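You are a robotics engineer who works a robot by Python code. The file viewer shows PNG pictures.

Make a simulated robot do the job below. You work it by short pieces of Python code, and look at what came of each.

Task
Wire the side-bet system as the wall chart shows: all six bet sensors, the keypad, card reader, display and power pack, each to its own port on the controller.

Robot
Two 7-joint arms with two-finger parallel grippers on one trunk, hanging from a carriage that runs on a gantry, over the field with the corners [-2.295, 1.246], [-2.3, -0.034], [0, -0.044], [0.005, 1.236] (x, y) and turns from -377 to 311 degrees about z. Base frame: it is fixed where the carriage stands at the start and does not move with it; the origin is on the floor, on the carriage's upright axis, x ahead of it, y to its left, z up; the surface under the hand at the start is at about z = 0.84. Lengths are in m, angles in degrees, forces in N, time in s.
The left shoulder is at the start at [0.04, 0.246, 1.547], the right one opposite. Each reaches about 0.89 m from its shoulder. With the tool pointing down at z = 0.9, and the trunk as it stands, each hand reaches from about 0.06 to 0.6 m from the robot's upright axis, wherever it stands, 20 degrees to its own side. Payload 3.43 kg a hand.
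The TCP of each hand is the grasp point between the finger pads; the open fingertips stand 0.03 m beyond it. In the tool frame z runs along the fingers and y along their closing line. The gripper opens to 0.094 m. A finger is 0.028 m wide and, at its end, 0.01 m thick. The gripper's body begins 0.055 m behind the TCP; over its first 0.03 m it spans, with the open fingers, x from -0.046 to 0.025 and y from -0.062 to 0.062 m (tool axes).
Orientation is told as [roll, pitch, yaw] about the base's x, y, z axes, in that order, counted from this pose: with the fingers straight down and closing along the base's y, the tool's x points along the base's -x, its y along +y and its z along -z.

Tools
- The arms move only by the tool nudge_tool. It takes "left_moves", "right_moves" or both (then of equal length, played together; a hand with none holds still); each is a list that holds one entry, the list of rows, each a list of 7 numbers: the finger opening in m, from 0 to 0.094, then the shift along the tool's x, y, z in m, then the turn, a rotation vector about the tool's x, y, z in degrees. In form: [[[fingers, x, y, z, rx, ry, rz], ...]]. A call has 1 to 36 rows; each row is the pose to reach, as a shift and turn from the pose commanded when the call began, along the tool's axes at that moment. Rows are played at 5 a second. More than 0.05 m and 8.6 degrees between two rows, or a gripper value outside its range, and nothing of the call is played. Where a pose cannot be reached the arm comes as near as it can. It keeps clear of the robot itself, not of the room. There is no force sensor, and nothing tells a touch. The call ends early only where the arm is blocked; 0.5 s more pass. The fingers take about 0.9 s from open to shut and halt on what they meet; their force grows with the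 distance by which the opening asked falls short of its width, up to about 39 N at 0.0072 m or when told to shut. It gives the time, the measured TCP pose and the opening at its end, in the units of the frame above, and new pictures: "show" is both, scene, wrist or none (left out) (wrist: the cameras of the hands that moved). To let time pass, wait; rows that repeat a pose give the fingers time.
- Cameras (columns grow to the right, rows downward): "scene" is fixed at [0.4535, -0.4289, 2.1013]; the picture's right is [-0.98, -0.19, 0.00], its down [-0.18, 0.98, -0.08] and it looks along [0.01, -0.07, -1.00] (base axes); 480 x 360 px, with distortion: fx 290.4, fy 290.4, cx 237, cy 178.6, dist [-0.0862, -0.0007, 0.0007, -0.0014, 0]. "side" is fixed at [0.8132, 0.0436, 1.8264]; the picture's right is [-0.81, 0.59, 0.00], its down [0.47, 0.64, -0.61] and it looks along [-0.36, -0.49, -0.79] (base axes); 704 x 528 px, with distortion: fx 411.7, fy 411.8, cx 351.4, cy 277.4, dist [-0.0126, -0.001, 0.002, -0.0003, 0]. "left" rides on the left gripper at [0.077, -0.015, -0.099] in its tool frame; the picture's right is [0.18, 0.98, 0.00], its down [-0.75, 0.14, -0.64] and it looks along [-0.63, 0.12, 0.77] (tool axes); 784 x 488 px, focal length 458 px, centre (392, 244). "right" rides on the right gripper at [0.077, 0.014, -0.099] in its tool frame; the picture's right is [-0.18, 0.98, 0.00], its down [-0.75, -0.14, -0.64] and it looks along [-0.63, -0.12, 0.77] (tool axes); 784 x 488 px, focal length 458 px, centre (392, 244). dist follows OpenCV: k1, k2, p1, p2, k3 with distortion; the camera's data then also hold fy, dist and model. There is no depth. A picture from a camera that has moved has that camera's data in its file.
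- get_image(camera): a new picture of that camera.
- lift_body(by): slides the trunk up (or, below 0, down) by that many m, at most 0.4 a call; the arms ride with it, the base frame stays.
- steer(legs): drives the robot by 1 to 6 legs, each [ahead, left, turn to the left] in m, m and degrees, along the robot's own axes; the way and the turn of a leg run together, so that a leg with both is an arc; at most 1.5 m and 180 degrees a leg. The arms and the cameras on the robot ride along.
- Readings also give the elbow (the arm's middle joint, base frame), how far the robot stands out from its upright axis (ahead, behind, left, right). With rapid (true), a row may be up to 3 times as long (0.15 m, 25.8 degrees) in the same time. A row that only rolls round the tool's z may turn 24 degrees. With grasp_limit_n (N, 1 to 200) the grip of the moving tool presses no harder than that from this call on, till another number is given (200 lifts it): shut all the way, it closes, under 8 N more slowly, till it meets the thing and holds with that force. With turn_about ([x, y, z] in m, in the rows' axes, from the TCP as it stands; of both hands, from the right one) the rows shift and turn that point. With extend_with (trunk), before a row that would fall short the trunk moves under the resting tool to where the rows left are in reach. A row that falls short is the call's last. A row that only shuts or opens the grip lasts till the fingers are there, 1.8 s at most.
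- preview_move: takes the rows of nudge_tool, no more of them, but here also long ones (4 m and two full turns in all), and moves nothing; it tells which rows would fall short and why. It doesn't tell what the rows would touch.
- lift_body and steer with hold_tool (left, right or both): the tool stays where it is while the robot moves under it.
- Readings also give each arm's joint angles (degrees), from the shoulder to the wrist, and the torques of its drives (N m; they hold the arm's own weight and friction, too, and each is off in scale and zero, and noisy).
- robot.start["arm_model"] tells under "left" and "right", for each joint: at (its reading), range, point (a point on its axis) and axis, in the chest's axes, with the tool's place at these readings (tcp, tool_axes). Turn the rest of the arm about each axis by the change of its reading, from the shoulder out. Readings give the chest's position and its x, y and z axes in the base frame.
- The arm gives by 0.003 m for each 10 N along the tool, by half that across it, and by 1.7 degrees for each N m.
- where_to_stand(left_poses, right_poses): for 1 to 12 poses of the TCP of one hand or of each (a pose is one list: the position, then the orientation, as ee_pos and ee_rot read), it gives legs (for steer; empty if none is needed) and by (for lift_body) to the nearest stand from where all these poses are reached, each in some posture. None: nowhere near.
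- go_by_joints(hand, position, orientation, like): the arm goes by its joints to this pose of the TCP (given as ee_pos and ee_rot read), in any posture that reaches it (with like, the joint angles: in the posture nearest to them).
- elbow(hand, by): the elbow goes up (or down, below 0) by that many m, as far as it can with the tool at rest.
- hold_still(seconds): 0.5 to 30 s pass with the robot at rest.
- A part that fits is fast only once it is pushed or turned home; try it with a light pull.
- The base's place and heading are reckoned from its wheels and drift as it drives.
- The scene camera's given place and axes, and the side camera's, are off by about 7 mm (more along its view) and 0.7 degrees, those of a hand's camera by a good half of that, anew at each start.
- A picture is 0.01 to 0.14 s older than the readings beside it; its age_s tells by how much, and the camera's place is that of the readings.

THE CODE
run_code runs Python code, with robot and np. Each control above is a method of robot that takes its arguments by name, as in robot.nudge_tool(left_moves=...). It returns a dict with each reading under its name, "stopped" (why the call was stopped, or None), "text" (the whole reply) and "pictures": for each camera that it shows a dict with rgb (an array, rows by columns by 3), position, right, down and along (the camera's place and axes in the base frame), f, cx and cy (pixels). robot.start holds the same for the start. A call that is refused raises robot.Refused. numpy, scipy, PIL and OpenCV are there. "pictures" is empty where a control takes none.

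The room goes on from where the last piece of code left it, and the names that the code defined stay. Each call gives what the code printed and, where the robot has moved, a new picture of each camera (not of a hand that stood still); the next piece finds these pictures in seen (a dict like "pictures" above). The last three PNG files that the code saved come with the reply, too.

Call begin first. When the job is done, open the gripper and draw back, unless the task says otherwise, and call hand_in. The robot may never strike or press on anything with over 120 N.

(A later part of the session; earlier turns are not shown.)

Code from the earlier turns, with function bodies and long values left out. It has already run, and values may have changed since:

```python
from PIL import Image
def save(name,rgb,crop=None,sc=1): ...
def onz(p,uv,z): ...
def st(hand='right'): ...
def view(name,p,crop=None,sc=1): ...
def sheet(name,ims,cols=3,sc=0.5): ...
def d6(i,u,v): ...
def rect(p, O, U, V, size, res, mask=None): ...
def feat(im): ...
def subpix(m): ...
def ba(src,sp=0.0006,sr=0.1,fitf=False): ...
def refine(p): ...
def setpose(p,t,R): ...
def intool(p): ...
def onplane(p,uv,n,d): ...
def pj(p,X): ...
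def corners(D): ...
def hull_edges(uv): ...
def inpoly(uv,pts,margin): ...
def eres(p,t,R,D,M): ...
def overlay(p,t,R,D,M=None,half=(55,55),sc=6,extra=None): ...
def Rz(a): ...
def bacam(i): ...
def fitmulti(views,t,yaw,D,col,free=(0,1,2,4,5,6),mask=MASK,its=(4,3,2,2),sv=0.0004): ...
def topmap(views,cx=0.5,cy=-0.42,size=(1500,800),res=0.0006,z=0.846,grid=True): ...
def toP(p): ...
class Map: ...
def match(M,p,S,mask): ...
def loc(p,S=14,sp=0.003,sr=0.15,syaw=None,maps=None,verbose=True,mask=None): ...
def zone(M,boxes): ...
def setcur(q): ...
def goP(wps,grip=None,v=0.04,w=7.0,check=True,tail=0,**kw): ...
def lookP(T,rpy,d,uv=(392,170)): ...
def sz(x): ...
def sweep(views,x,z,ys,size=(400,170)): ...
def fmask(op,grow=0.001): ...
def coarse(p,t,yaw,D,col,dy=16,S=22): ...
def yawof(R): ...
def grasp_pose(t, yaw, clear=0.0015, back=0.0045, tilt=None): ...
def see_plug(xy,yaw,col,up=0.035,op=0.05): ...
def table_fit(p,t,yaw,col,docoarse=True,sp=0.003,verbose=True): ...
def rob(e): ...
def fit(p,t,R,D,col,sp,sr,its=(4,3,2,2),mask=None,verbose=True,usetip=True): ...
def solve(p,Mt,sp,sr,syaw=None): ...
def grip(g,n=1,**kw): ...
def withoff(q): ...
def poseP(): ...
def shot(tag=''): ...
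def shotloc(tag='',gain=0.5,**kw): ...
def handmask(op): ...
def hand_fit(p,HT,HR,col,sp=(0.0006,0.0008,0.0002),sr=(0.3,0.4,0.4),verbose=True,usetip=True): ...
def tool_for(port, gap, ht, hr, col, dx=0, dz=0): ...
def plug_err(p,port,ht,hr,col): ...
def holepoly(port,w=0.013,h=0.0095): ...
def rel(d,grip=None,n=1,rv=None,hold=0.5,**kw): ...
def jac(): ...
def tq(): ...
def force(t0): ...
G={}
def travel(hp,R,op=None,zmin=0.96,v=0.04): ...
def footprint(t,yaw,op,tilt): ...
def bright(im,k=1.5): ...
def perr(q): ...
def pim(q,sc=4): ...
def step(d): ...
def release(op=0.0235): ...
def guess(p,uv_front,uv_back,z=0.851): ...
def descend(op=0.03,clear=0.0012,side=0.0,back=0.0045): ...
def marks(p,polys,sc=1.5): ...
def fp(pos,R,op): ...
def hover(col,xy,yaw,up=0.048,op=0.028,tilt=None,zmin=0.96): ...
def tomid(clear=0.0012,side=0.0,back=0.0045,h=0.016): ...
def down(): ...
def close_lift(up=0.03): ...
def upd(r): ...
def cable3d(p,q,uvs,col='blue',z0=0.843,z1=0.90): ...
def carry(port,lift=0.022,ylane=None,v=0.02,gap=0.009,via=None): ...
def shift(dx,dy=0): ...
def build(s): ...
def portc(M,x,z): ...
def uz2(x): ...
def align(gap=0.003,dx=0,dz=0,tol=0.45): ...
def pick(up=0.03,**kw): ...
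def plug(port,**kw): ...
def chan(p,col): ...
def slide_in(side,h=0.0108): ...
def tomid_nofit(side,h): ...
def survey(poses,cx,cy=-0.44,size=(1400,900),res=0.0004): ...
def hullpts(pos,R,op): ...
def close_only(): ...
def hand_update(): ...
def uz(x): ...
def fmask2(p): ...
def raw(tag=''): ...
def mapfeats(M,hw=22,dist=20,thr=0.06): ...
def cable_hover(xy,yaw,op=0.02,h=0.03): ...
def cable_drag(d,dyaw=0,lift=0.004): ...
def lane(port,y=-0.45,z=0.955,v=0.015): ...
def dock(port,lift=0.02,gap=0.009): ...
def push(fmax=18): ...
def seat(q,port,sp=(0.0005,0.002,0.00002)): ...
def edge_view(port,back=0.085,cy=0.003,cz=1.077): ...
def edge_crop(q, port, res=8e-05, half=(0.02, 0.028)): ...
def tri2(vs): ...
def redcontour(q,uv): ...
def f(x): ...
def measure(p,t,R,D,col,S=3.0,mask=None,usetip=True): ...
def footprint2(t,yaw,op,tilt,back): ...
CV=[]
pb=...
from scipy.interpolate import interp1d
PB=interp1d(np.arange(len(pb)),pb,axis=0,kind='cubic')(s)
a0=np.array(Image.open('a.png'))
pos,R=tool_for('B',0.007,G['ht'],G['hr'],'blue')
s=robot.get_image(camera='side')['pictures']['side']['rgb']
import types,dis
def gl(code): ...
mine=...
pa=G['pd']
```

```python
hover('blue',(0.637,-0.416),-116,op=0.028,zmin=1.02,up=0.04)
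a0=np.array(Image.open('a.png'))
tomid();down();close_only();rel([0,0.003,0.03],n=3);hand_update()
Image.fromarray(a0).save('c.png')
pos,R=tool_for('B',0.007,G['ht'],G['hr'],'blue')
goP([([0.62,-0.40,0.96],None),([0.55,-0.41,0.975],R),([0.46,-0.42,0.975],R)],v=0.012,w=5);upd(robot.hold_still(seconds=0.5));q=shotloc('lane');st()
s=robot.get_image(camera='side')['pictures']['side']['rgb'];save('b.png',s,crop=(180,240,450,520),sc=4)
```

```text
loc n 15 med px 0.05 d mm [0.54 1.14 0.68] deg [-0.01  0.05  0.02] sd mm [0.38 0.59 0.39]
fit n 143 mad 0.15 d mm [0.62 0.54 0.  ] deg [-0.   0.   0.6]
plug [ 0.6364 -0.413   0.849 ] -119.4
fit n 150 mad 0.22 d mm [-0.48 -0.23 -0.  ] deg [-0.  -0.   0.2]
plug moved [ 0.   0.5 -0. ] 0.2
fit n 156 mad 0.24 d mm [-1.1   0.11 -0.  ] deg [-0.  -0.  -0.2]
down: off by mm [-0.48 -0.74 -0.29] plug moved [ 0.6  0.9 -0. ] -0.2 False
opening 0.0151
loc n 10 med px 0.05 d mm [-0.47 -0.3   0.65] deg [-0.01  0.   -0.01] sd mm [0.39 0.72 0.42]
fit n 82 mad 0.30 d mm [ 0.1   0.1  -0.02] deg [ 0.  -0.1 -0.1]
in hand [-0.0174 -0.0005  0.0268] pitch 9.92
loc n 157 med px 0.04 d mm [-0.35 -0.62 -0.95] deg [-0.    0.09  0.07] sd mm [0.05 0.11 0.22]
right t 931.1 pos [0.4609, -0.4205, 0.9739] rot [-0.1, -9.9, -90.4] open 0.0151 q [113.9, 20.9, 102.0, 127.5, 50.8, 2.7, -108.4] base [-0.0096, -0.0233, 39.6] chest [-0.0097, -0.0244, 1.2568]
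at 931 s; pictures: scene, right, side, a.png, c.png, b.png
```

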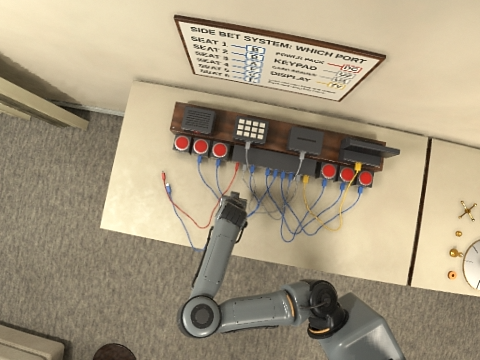

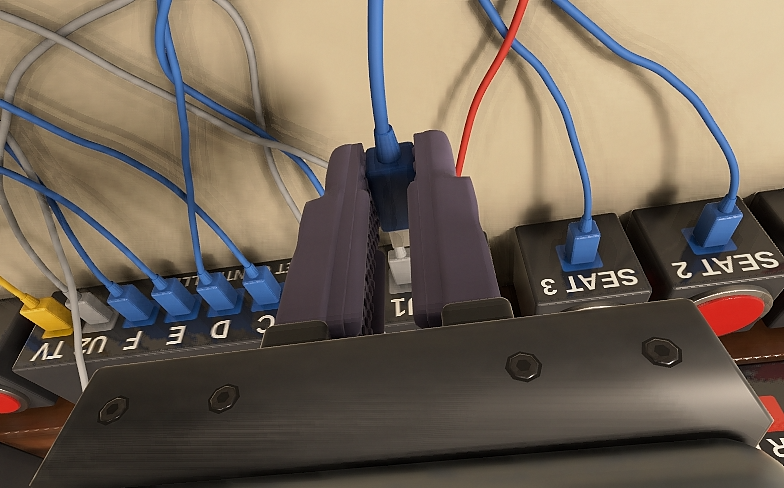

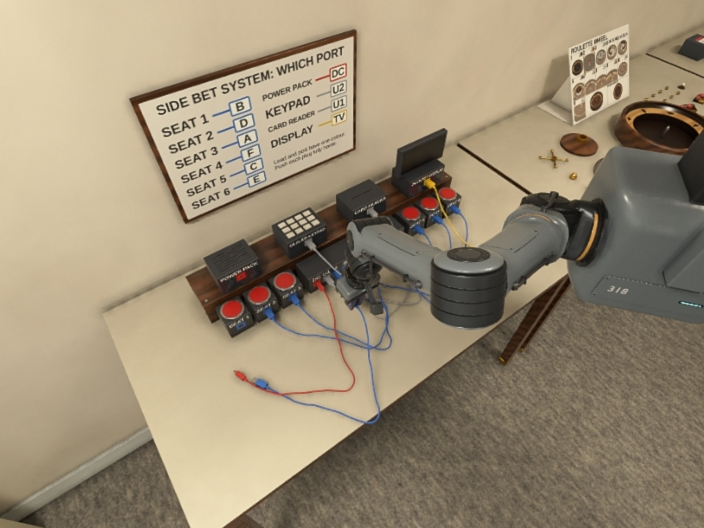

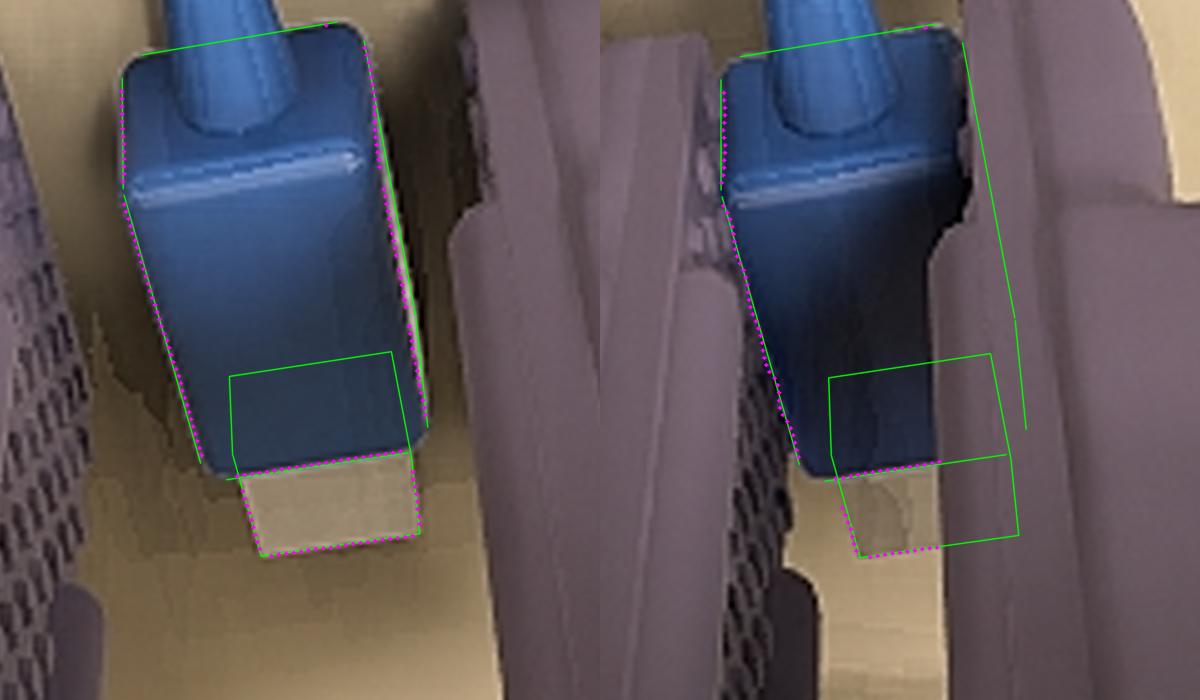

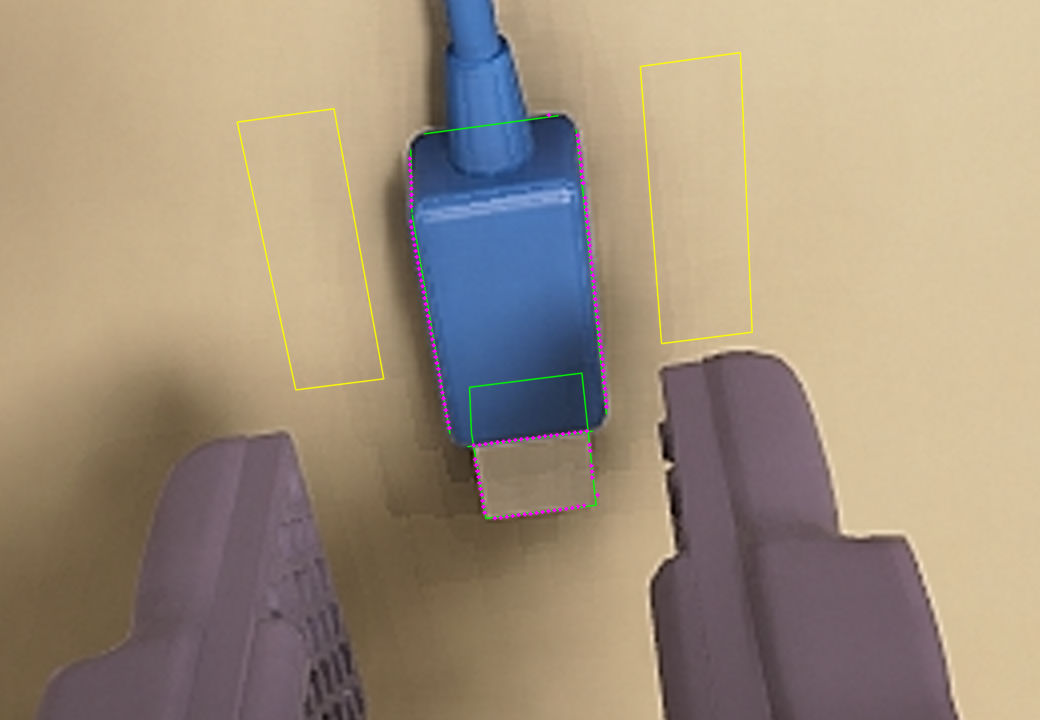

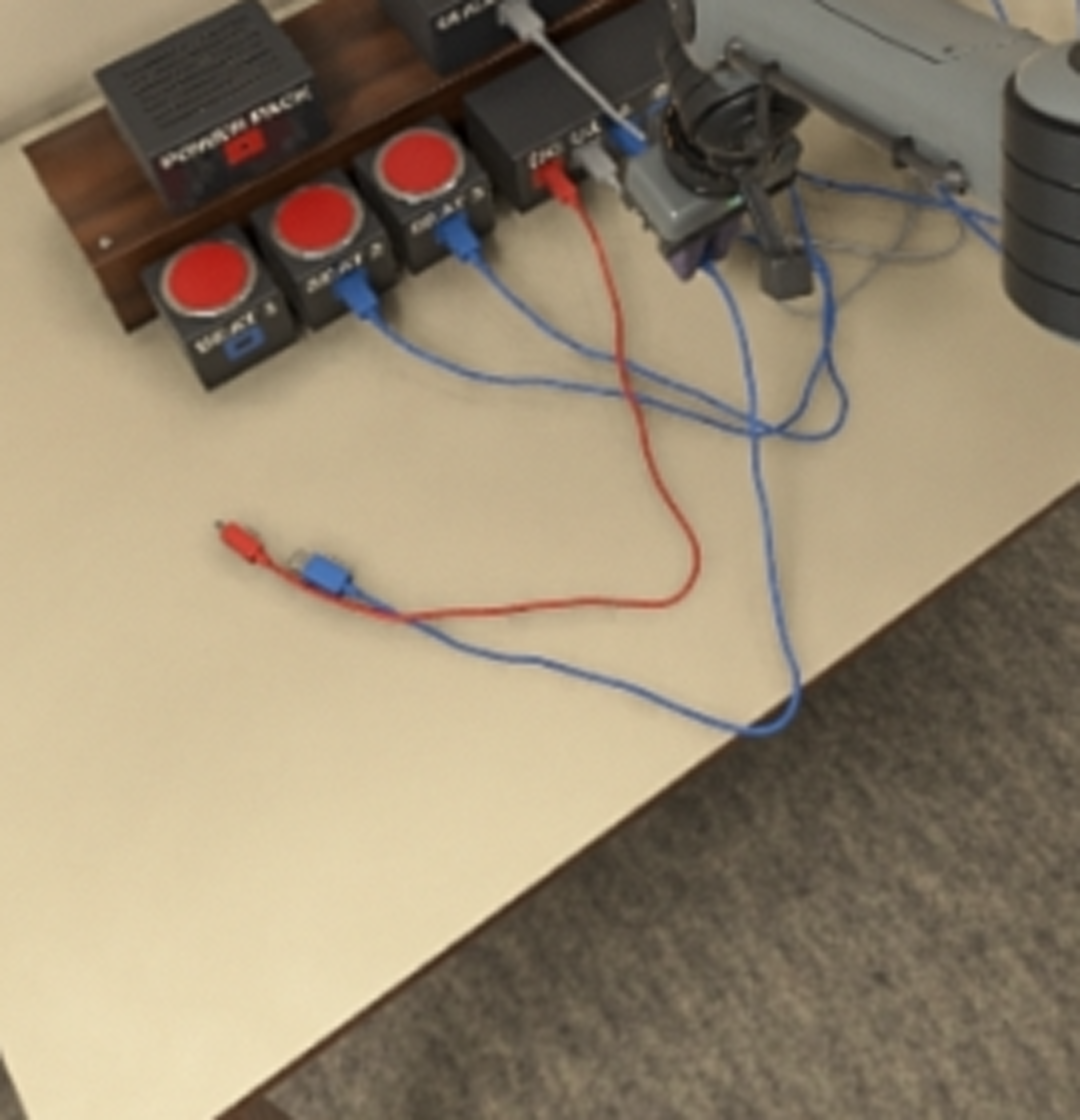

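```python
G['port']='B'
goP([([0.39,-0.45,0.965],R),([pos[0]-0.003,-0.49,0.96],R),(pos+[-0.003,0,0.04],R)],v=0.01,w=5);upd(robot.hold_still(seconds=0.5));q=shotloc('over');print(np.round(perr(q)[0],1));st()
s=robot.get_image(camera='side')['pictures']['side']['rgb'];save('b.png',s,crop=(180,240,450,520),sc=4)
```

```text
loc n 108 med px 0.07 d mm [0.54 0.1  0.02] deg [-0.02  0.08 -0.07] sd mm [0.03 0.04 0.04]
[-2.6  7.1 38.8]
right t 935.8 pos [0.3751, -0.5398, 0.9388] rot [-0.1, -9.9, -90.4] open 0.0151 q [112.4, 47.1, 96.9, 119.3, 54.2, -3.7, -126.1] base [-0.0096, -0.0233, 39.6] chest [-0.0095, -0.0257, 1.2573]
at 936 s; pictures: scene, right, side, b.png
```

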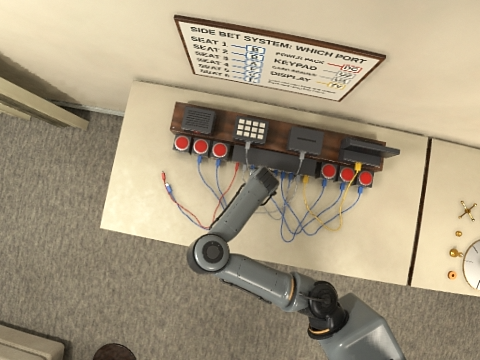

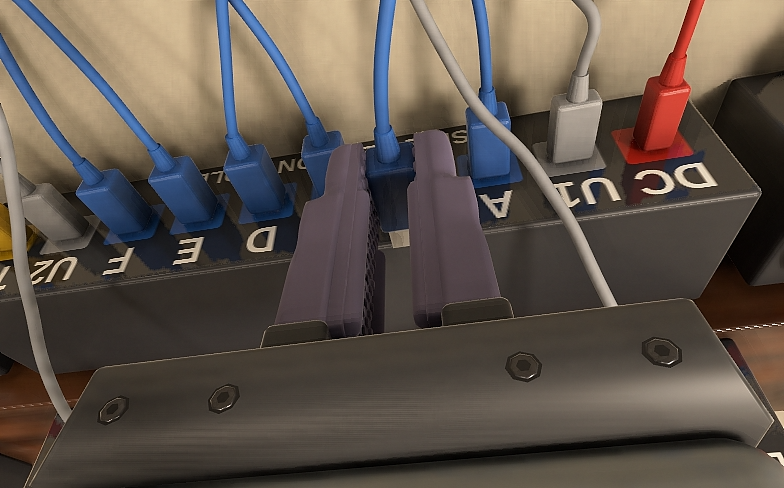

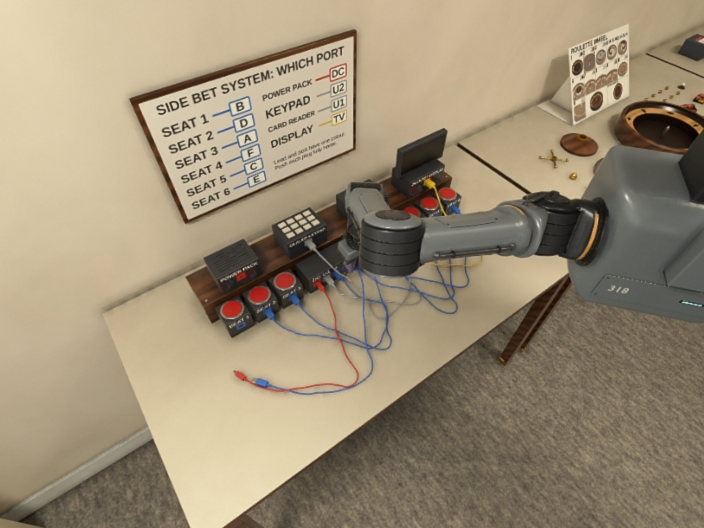

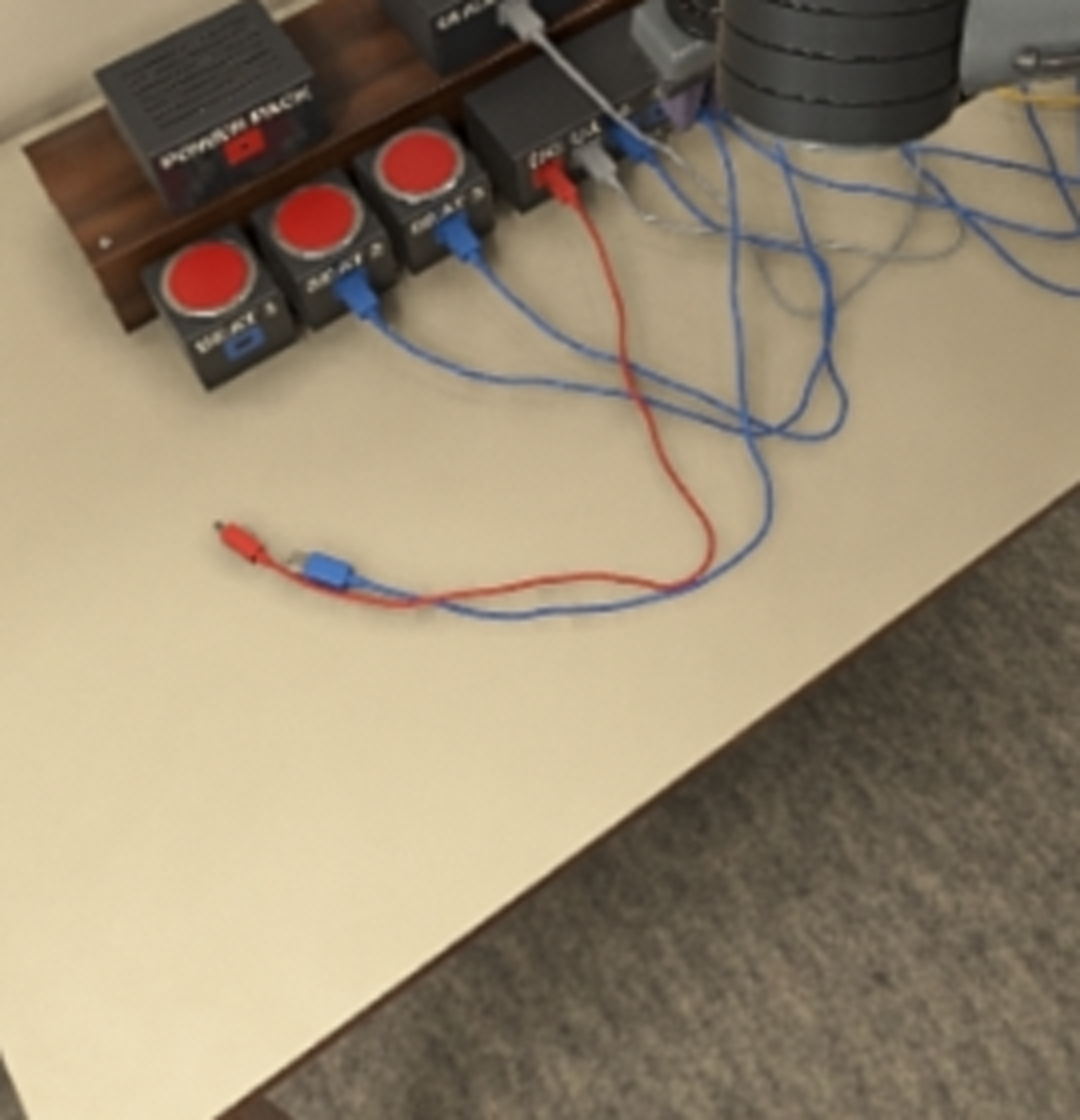

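```python
goP([(pos+[-0.003,-0.001,0.012],R),(pos+[-0.001,-0.001,0],R)],v=0.007);upd(robot.hold_still(seconds=0.5));align();save('a.png',G['ims'][0],sc=1.5);st()
```

```text
loc n 83 med px 0.10 d mm [-0.17  0.44  0.06] deg [-0.02  0.06 -0.07] sd mm [0.03 0.02 0.04]
align [-0.91  5.72  0.81] [ 0.01 -0.35 -0.14] True
align [-0.79  3.28 -0.71] [-0.01 -0.36 -0.12] True
align [ 0.3   2.07 -0.01] [-0.03 -0.35 -0.14] True
fit n 33 mad 0.16 d mm [0.24 0.03 0.03] deg [-0.  -0.  -0.3]
right t 940.4 pos [0.3767, -0.5444, 0.8992] rot [0.4, -9.8, -90.4] open 0.0151 q [110.7, 51.1, 104.0, 115.6, 49.4, -6.7, -124.5] base [-0.0096, -0.0233, 39.6] chest [-0.0095, -0.0258, 1.2573]
at 940 s; pictures: scene, right, side, a.png
```

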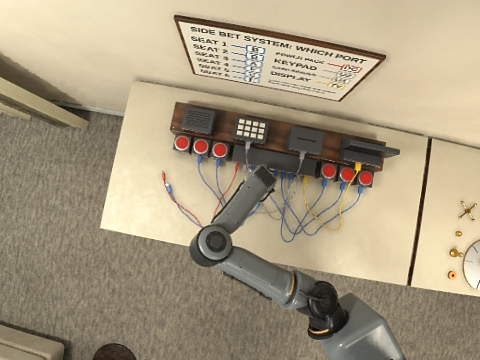

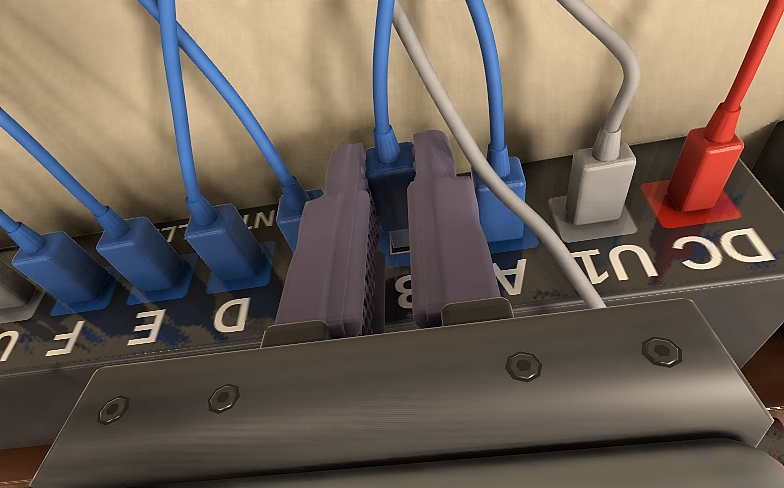

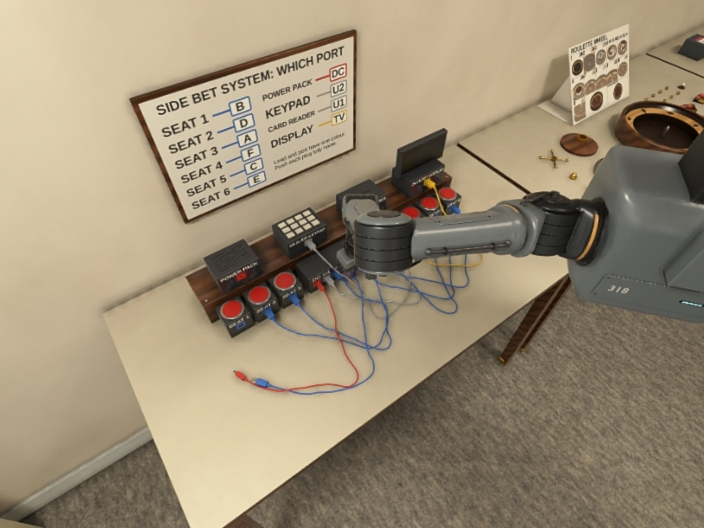

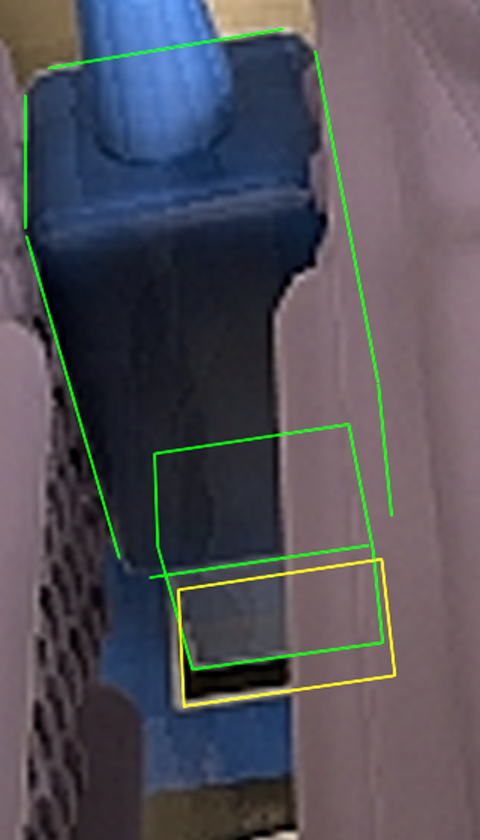

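```python
ok=push();print(ok)
if ok: print(release(op=0.022))
st()
```

```text
cmd [ 0.1 -0.9 -0. ] seen [-0.46 -0.09  0.2 ] [ 0.08 -0.38 -0.1 ] F [-0.5 -1.   0.6] 
cmd [ 0.1 -3.9 -0. ] seen [-0.23 -1.88  0.18] [ 0.16 -0.46 -0.06] F [-1.3 -3.1 -0.4] 
cmd [ 0.1 -6.9 -0. ] seen [ 0.05 -4.5   0.22] [ 0.27 -0.34 -0.23] F [ 0.3 -2.9  1.7] 
cmd [ 0.1 -9.9 -0. ] seen [ 0.11 -5.68  0.18] [ 0.32 -0.4  -0.16] F [ 0.1 -6.  -1.4] 
cmd [  0.1 -12.9  -0. ] seen [ 0.2  -6.97  0.16] [ 0.53 -0.34 -0.25] F [ 1.1 -9.8 -3.4] 
cmd [  0.1 -15.9  -0. ] seen [  0.16 -10.38   0.15] [ 0.42 -0.36 -0.23] F [ 0.6 -7.5 -2.4] 
cmd [  0.1 -18.9  -0. ] seen [  0.17 -11.02   0.1 ] [ 0.69 -0.43 -0.16] F [  0.3 -11.7  -4. ] 
cmd [  0.1 -21.9  -0. ] seen [  0.17 -11.05   0.08] [ 1.09 -0.37 -0.24] F [  1.5 -16.2  -4.2] 
True
cmd [ 0.1 -8.7 -0. ] seen [  0.17 -11.     0.24] [-0.25 -0.43 -0.07] F [-0.9  3.2  2.3] 
cmd [  0.1 -10.7  -0. ] seen [  0.17 -11.     0.21] [ 0.   -0.37 -0.12] F [-0.3  0.6  2.7] 
loc n 110 med px 0.07 d mm [-0.23 -0.1   0.03] deg [0.12 0.01 0.07] sd mm [0.03 0.04 0.03]
True
right t 955.0 pos [0.3779, -0.5517, 0.938] rot [0.5, -9.8, -90.4] open 0.0221 q [112.4, 48.9, 96.1, 116.8, 55.2, -3.1, -125.7] base [-0.0096, -0.0233, 39.6] chest [-0.0088, -0.0243, 1.259]
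at 955 s; pictures: scene, right, side, b.png, c.png
```

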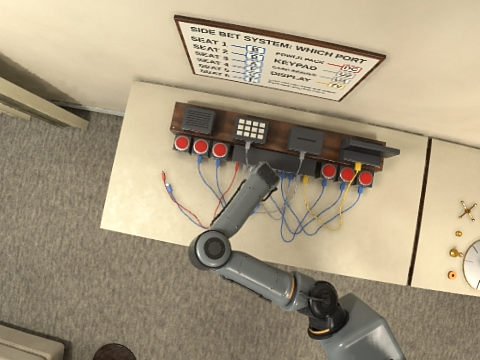

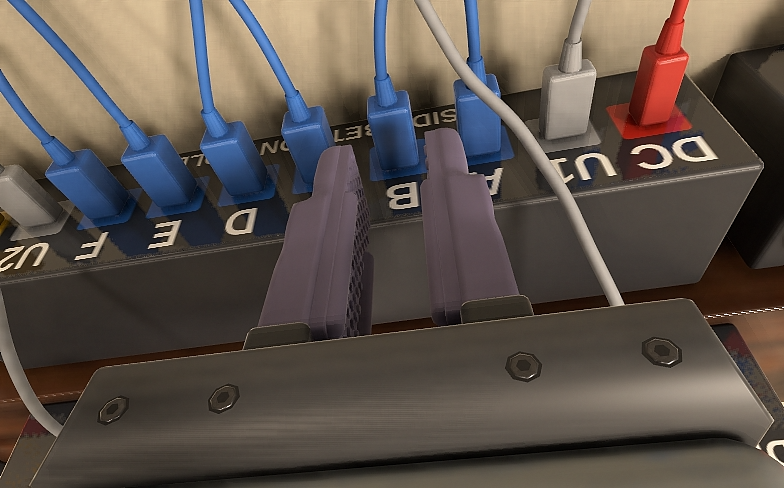

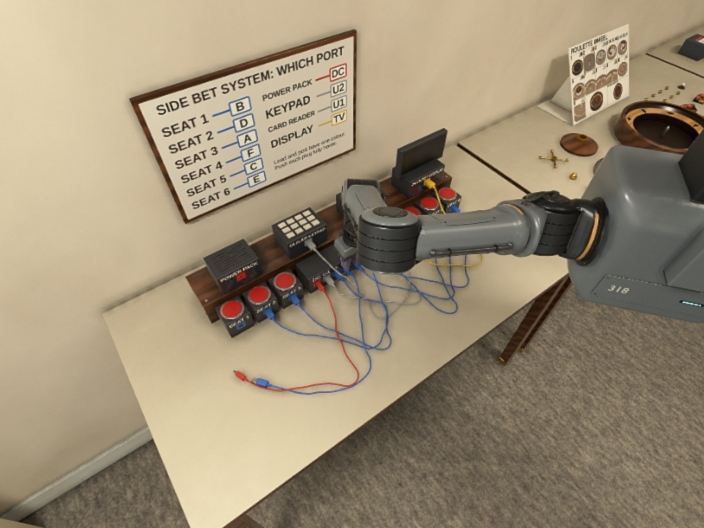

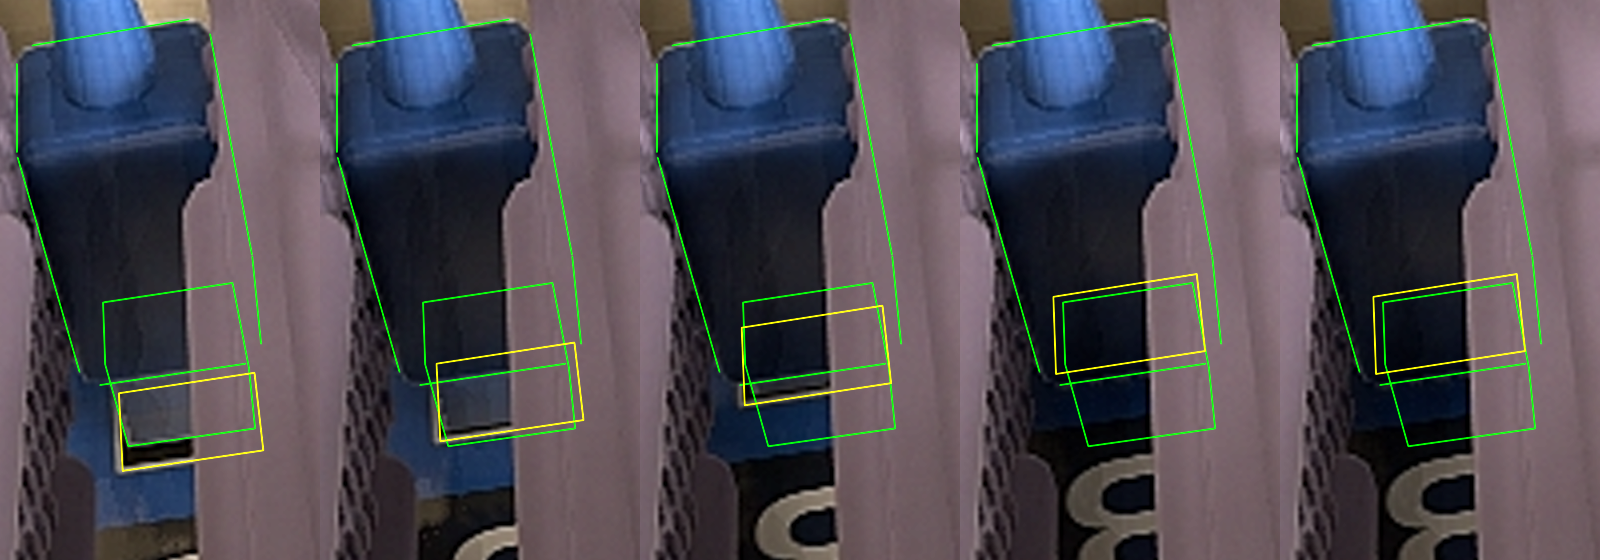

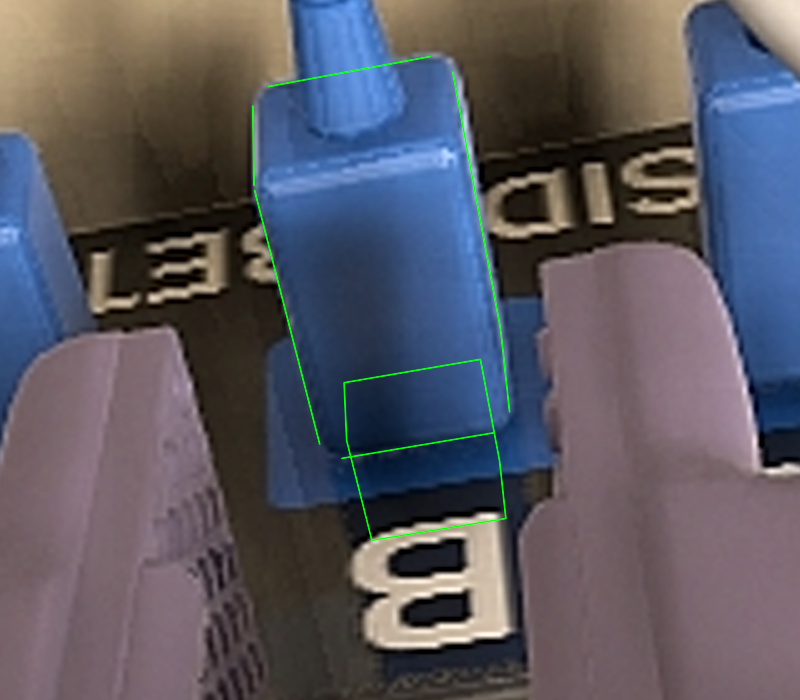

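```python
rel([-0.003,0.01,0.08],n=4)
Vs=survey([([0.55,-0.38,1.09],[0,8,-90]),([0.66,-0.34,1.10],[0,8,-90]),([0.73,-0.42,1.02],[0,3,-85])],cx=0.62,cy=-0.42,size=(1400,950));save('b.png',Vs[-1]['rgb'],sc=1.5);st()
```

```text
right t 962.9 pos [0.7287, -0.4213, 1.0185] rot [0.1, 3.3, -85.1] open 0.0939 q [121.1, 43.9, 113.2, 61.0, 62.3, 39.6, -74.6] base [-0.0096, -0.0233, 39.6] chest [-0.0084, -0.0261, 1.2571]
at 963 s; pictures: scene, right, side, a.png, b.png
```

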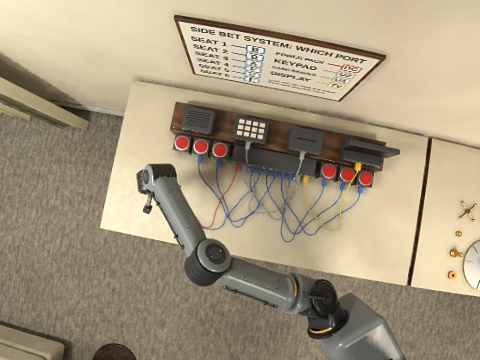

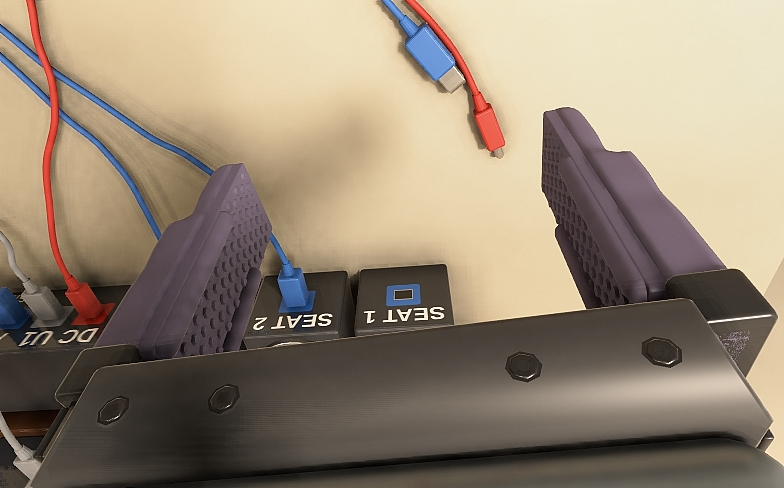

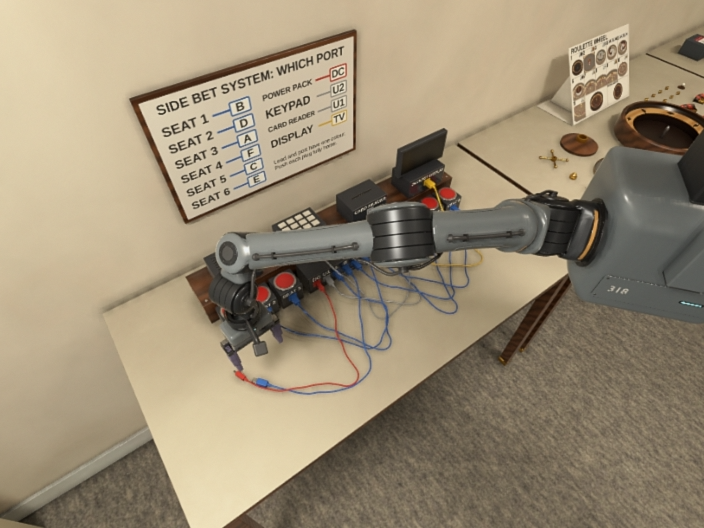

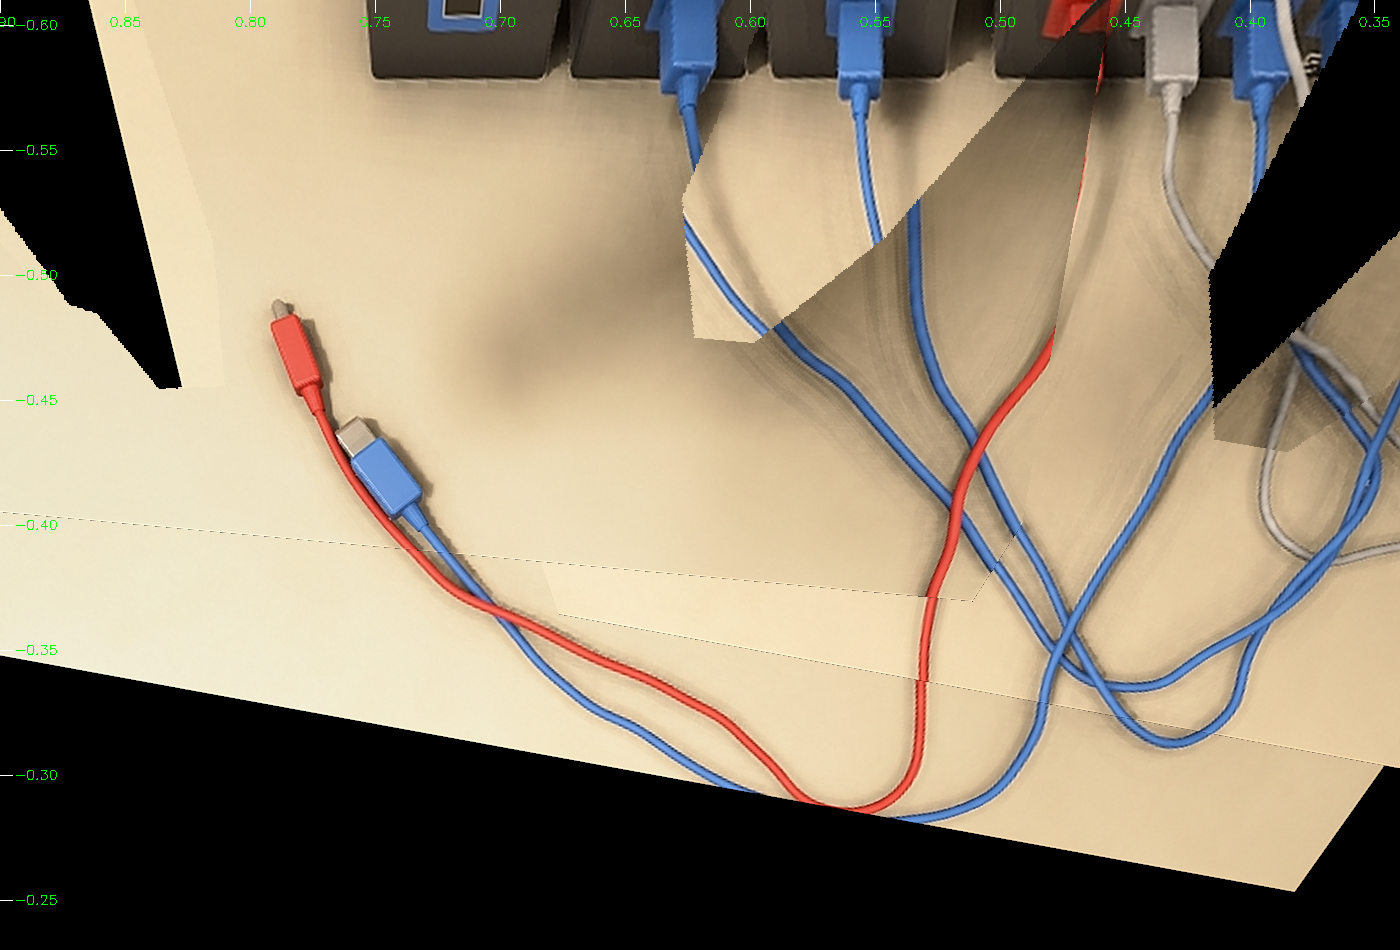

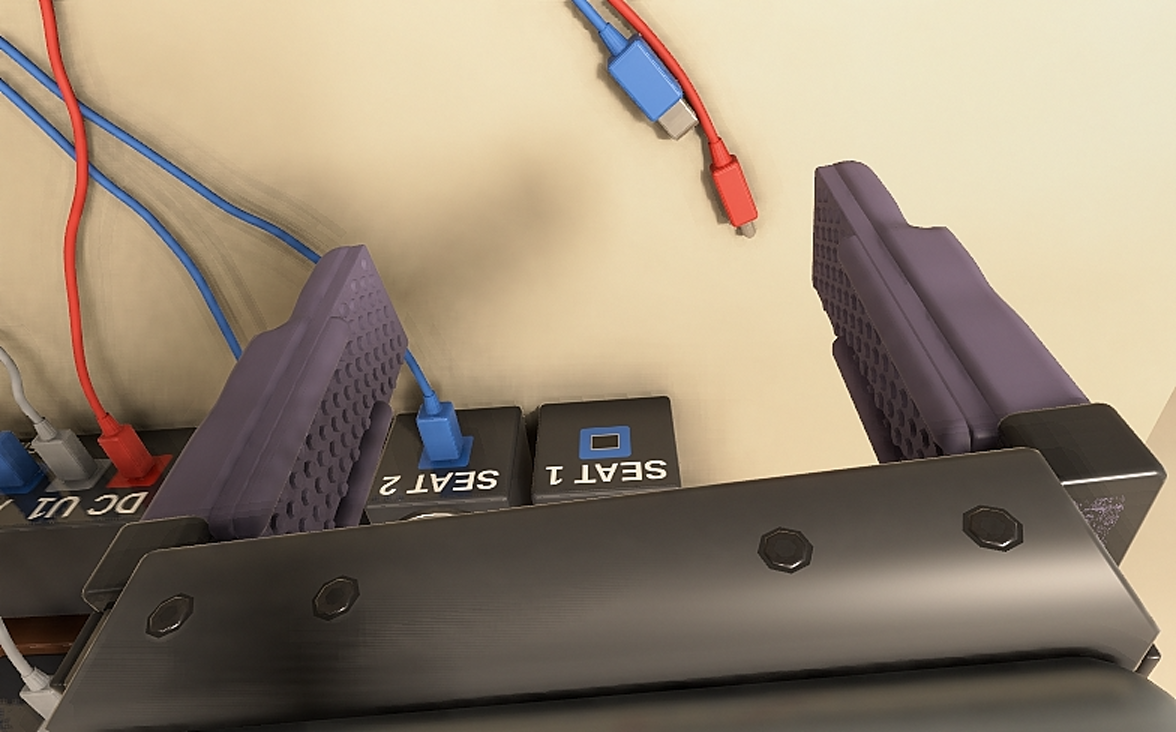

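```python
xy,yw=guess(Vs[-1],(743/1.5,224/1.5),(725/1.5,163/1.5));print(xy,yw)
hover('red',xy,yw,op=0.023,zmin=0.95,up=0.04)
a0=np.array(Image.open('a.png'))
tomid()
Image.fromarray(a0).save('b.png');st()
```

```text
[ 0.7849 -0.4811] -73.13165451583883
loc n 26 med px 0.04 d mm [-0.69 -0.03  0.63] deg [-0.03 -0.06 -0.03] sd mm [0.21 0.35 0.34]
fit n 95 mad 0.13 d mm [ 0.08 -0.23  0.  ] deg [-0.   0.   0.1]
plug [ 0.7857 -0.4797  0.8477] -69.0
fit n 96 mad 0.16 d mm [ 0.13 -0.1   0.  ] deg [0.  0.  0.1]
plug moved [-0.  -0.2  0. ] 0.1
right t 967.5 pos [0.7805, -0.4606, 0.8856] rot [-0.1, -7.8, -69.3] open 0.0227 q [89.7, 55.1, 139.2, 32.8, 47.7, 40.1, -87.4] base [-0.0096, -0.0233, 39.6] chest [-0.0093, -0.026, 1.256]
at 967 s; pictures: scene, right, side, a.png, b.png
```

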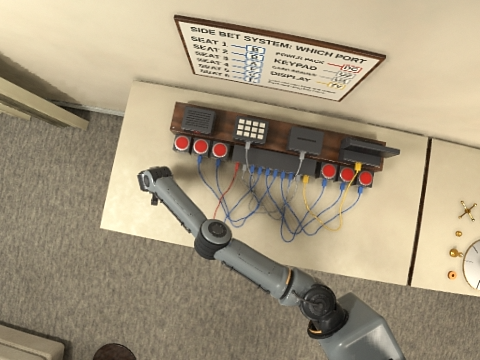

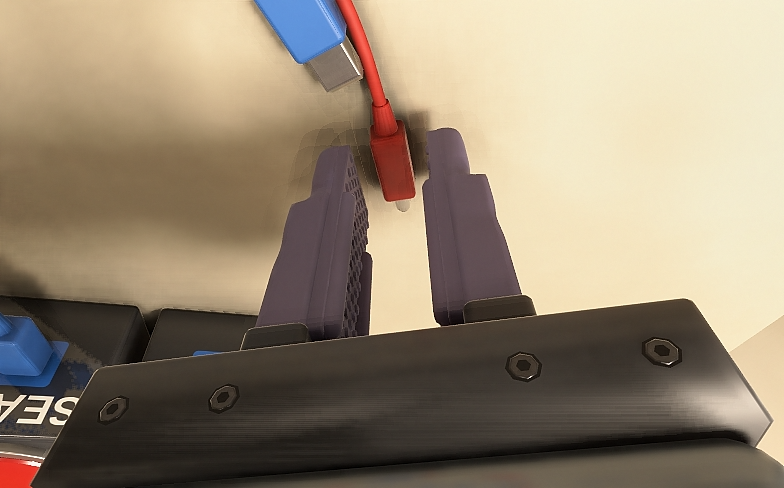

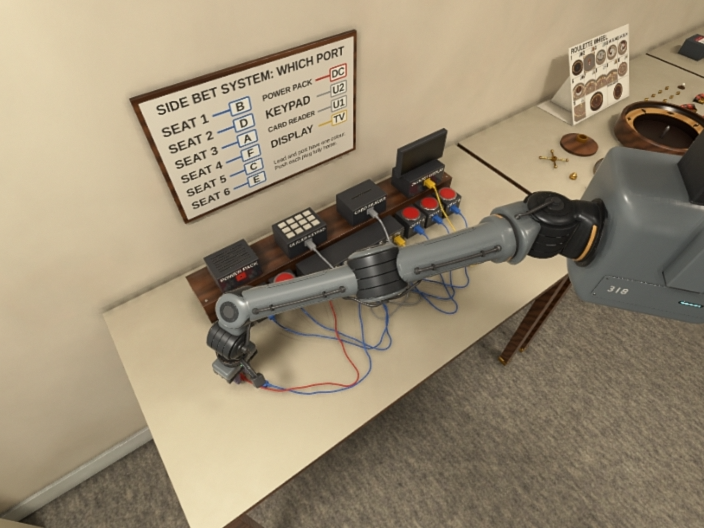

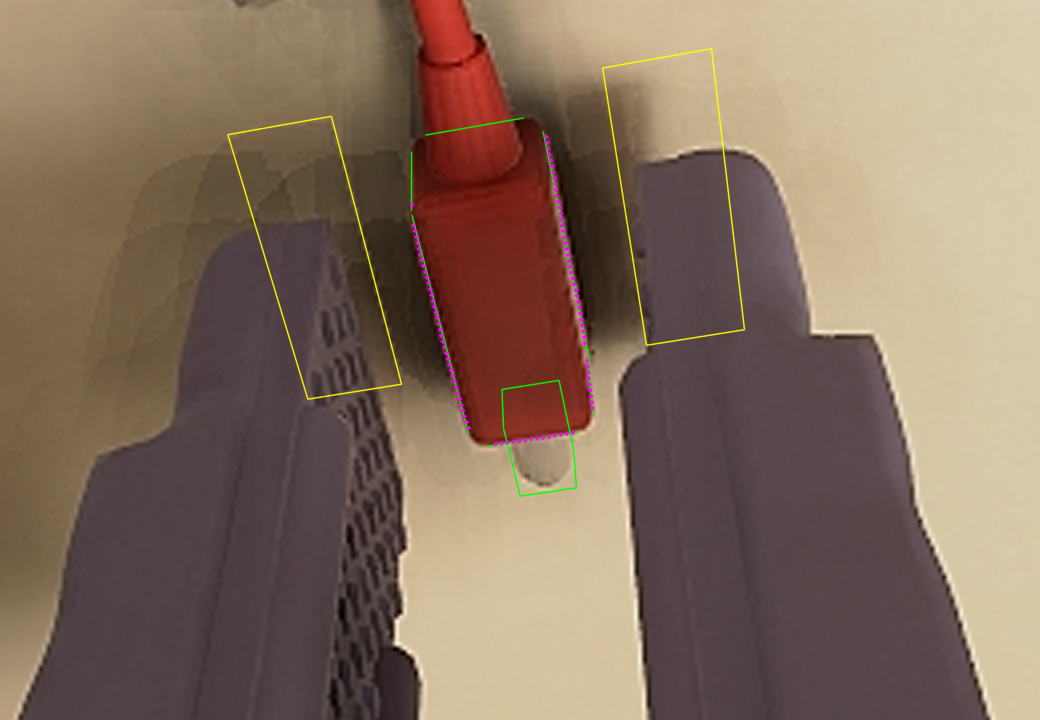

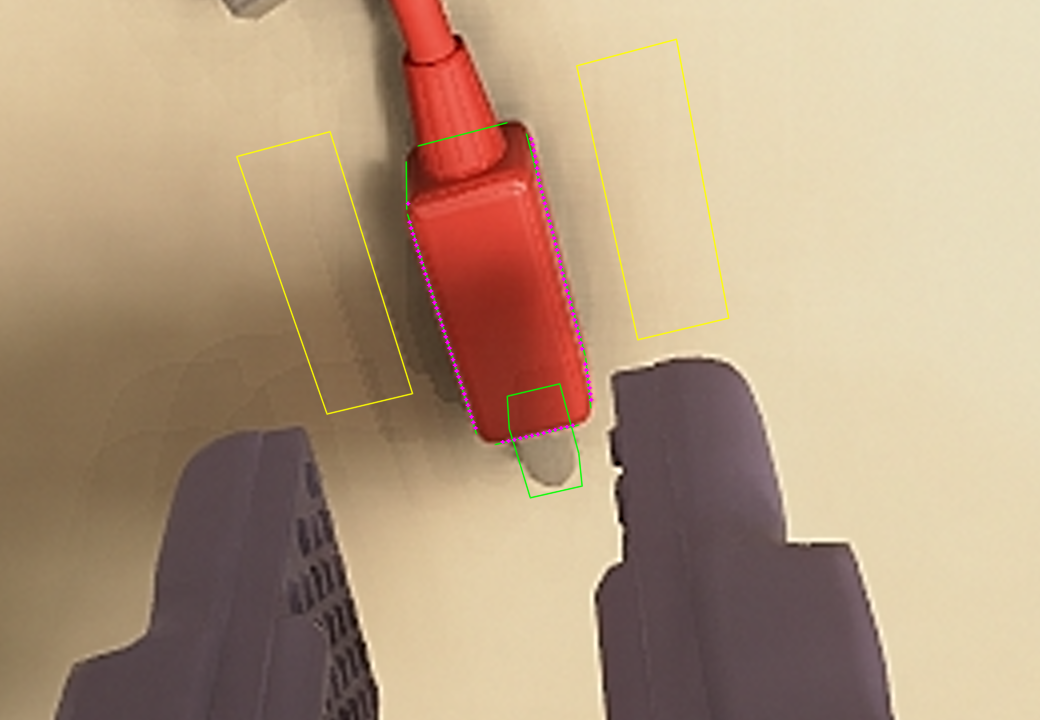

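```python
down();close_only();rel([0,0.004,0.03],n=3);hand_update()
pos,R=tool_for('PP',0.009,G['ht'],G['hr'],'red')
goP([([0.765,-0.435,0.96],None),([0.72,-0.45,1.0],R),([pos[0],-0.52,1.0],R)],v=0.012,w=5);upd(robot.hold_still(seconds=0.5));q=shotloc('pre');st()
s=robot.get_image(camera='side')['pictures']['side']['rgb'];save('b.png',s,crop=(180,240,450,460),sc=4)
```

```text
fit n 99 mad 0.22 d mm [ 0.9  -0.29  0.  ] deg [0.  0.  0.4]
correcting [ 0.9 -1.4 -1.1]
fit n 101 mad 0.21 d mm [-0.75  0.27  0.  ] deg [ 0.   0.  -0.3]
down: off by mm [-0.31  0.81  0.58] plug moved [ 0.  -0.2  0. ] 0.1 True
opening 0.0109
loc n 16 med px 0.04 d mm [-0.04  0.52  0.35] deg [-0.01  0.06 -0.01] sd mm [0.26 0.36 0.35]
fit n 10 mad 0.15 d mm [-0.46  0.11 -0.06] deg [ 0. -0. -0.]
in hand [-0.0186 -0.0005  0.0279] pitch 7.5
loc n 163 med px 0.07 d mm [ 0.99  0.5  -0.48] deg [-0.04 -0.09 -0.02] sd mm [0.05 0.05 0.04]
right t 979.1 pos [0.6573, -0.5233, 0.9995] rot [-0.1, -7.5, -90.4] open 0.0109 q [116.2, 42.7, 102.7, 73.6, 56.7, 27.8, -84.0] base [-0.0096, -0.0233, 39.6] chest [-0.0091, -0.0239, 1.2549]
at 979 s; pictures: scene, right, side, a.png, b.png
```

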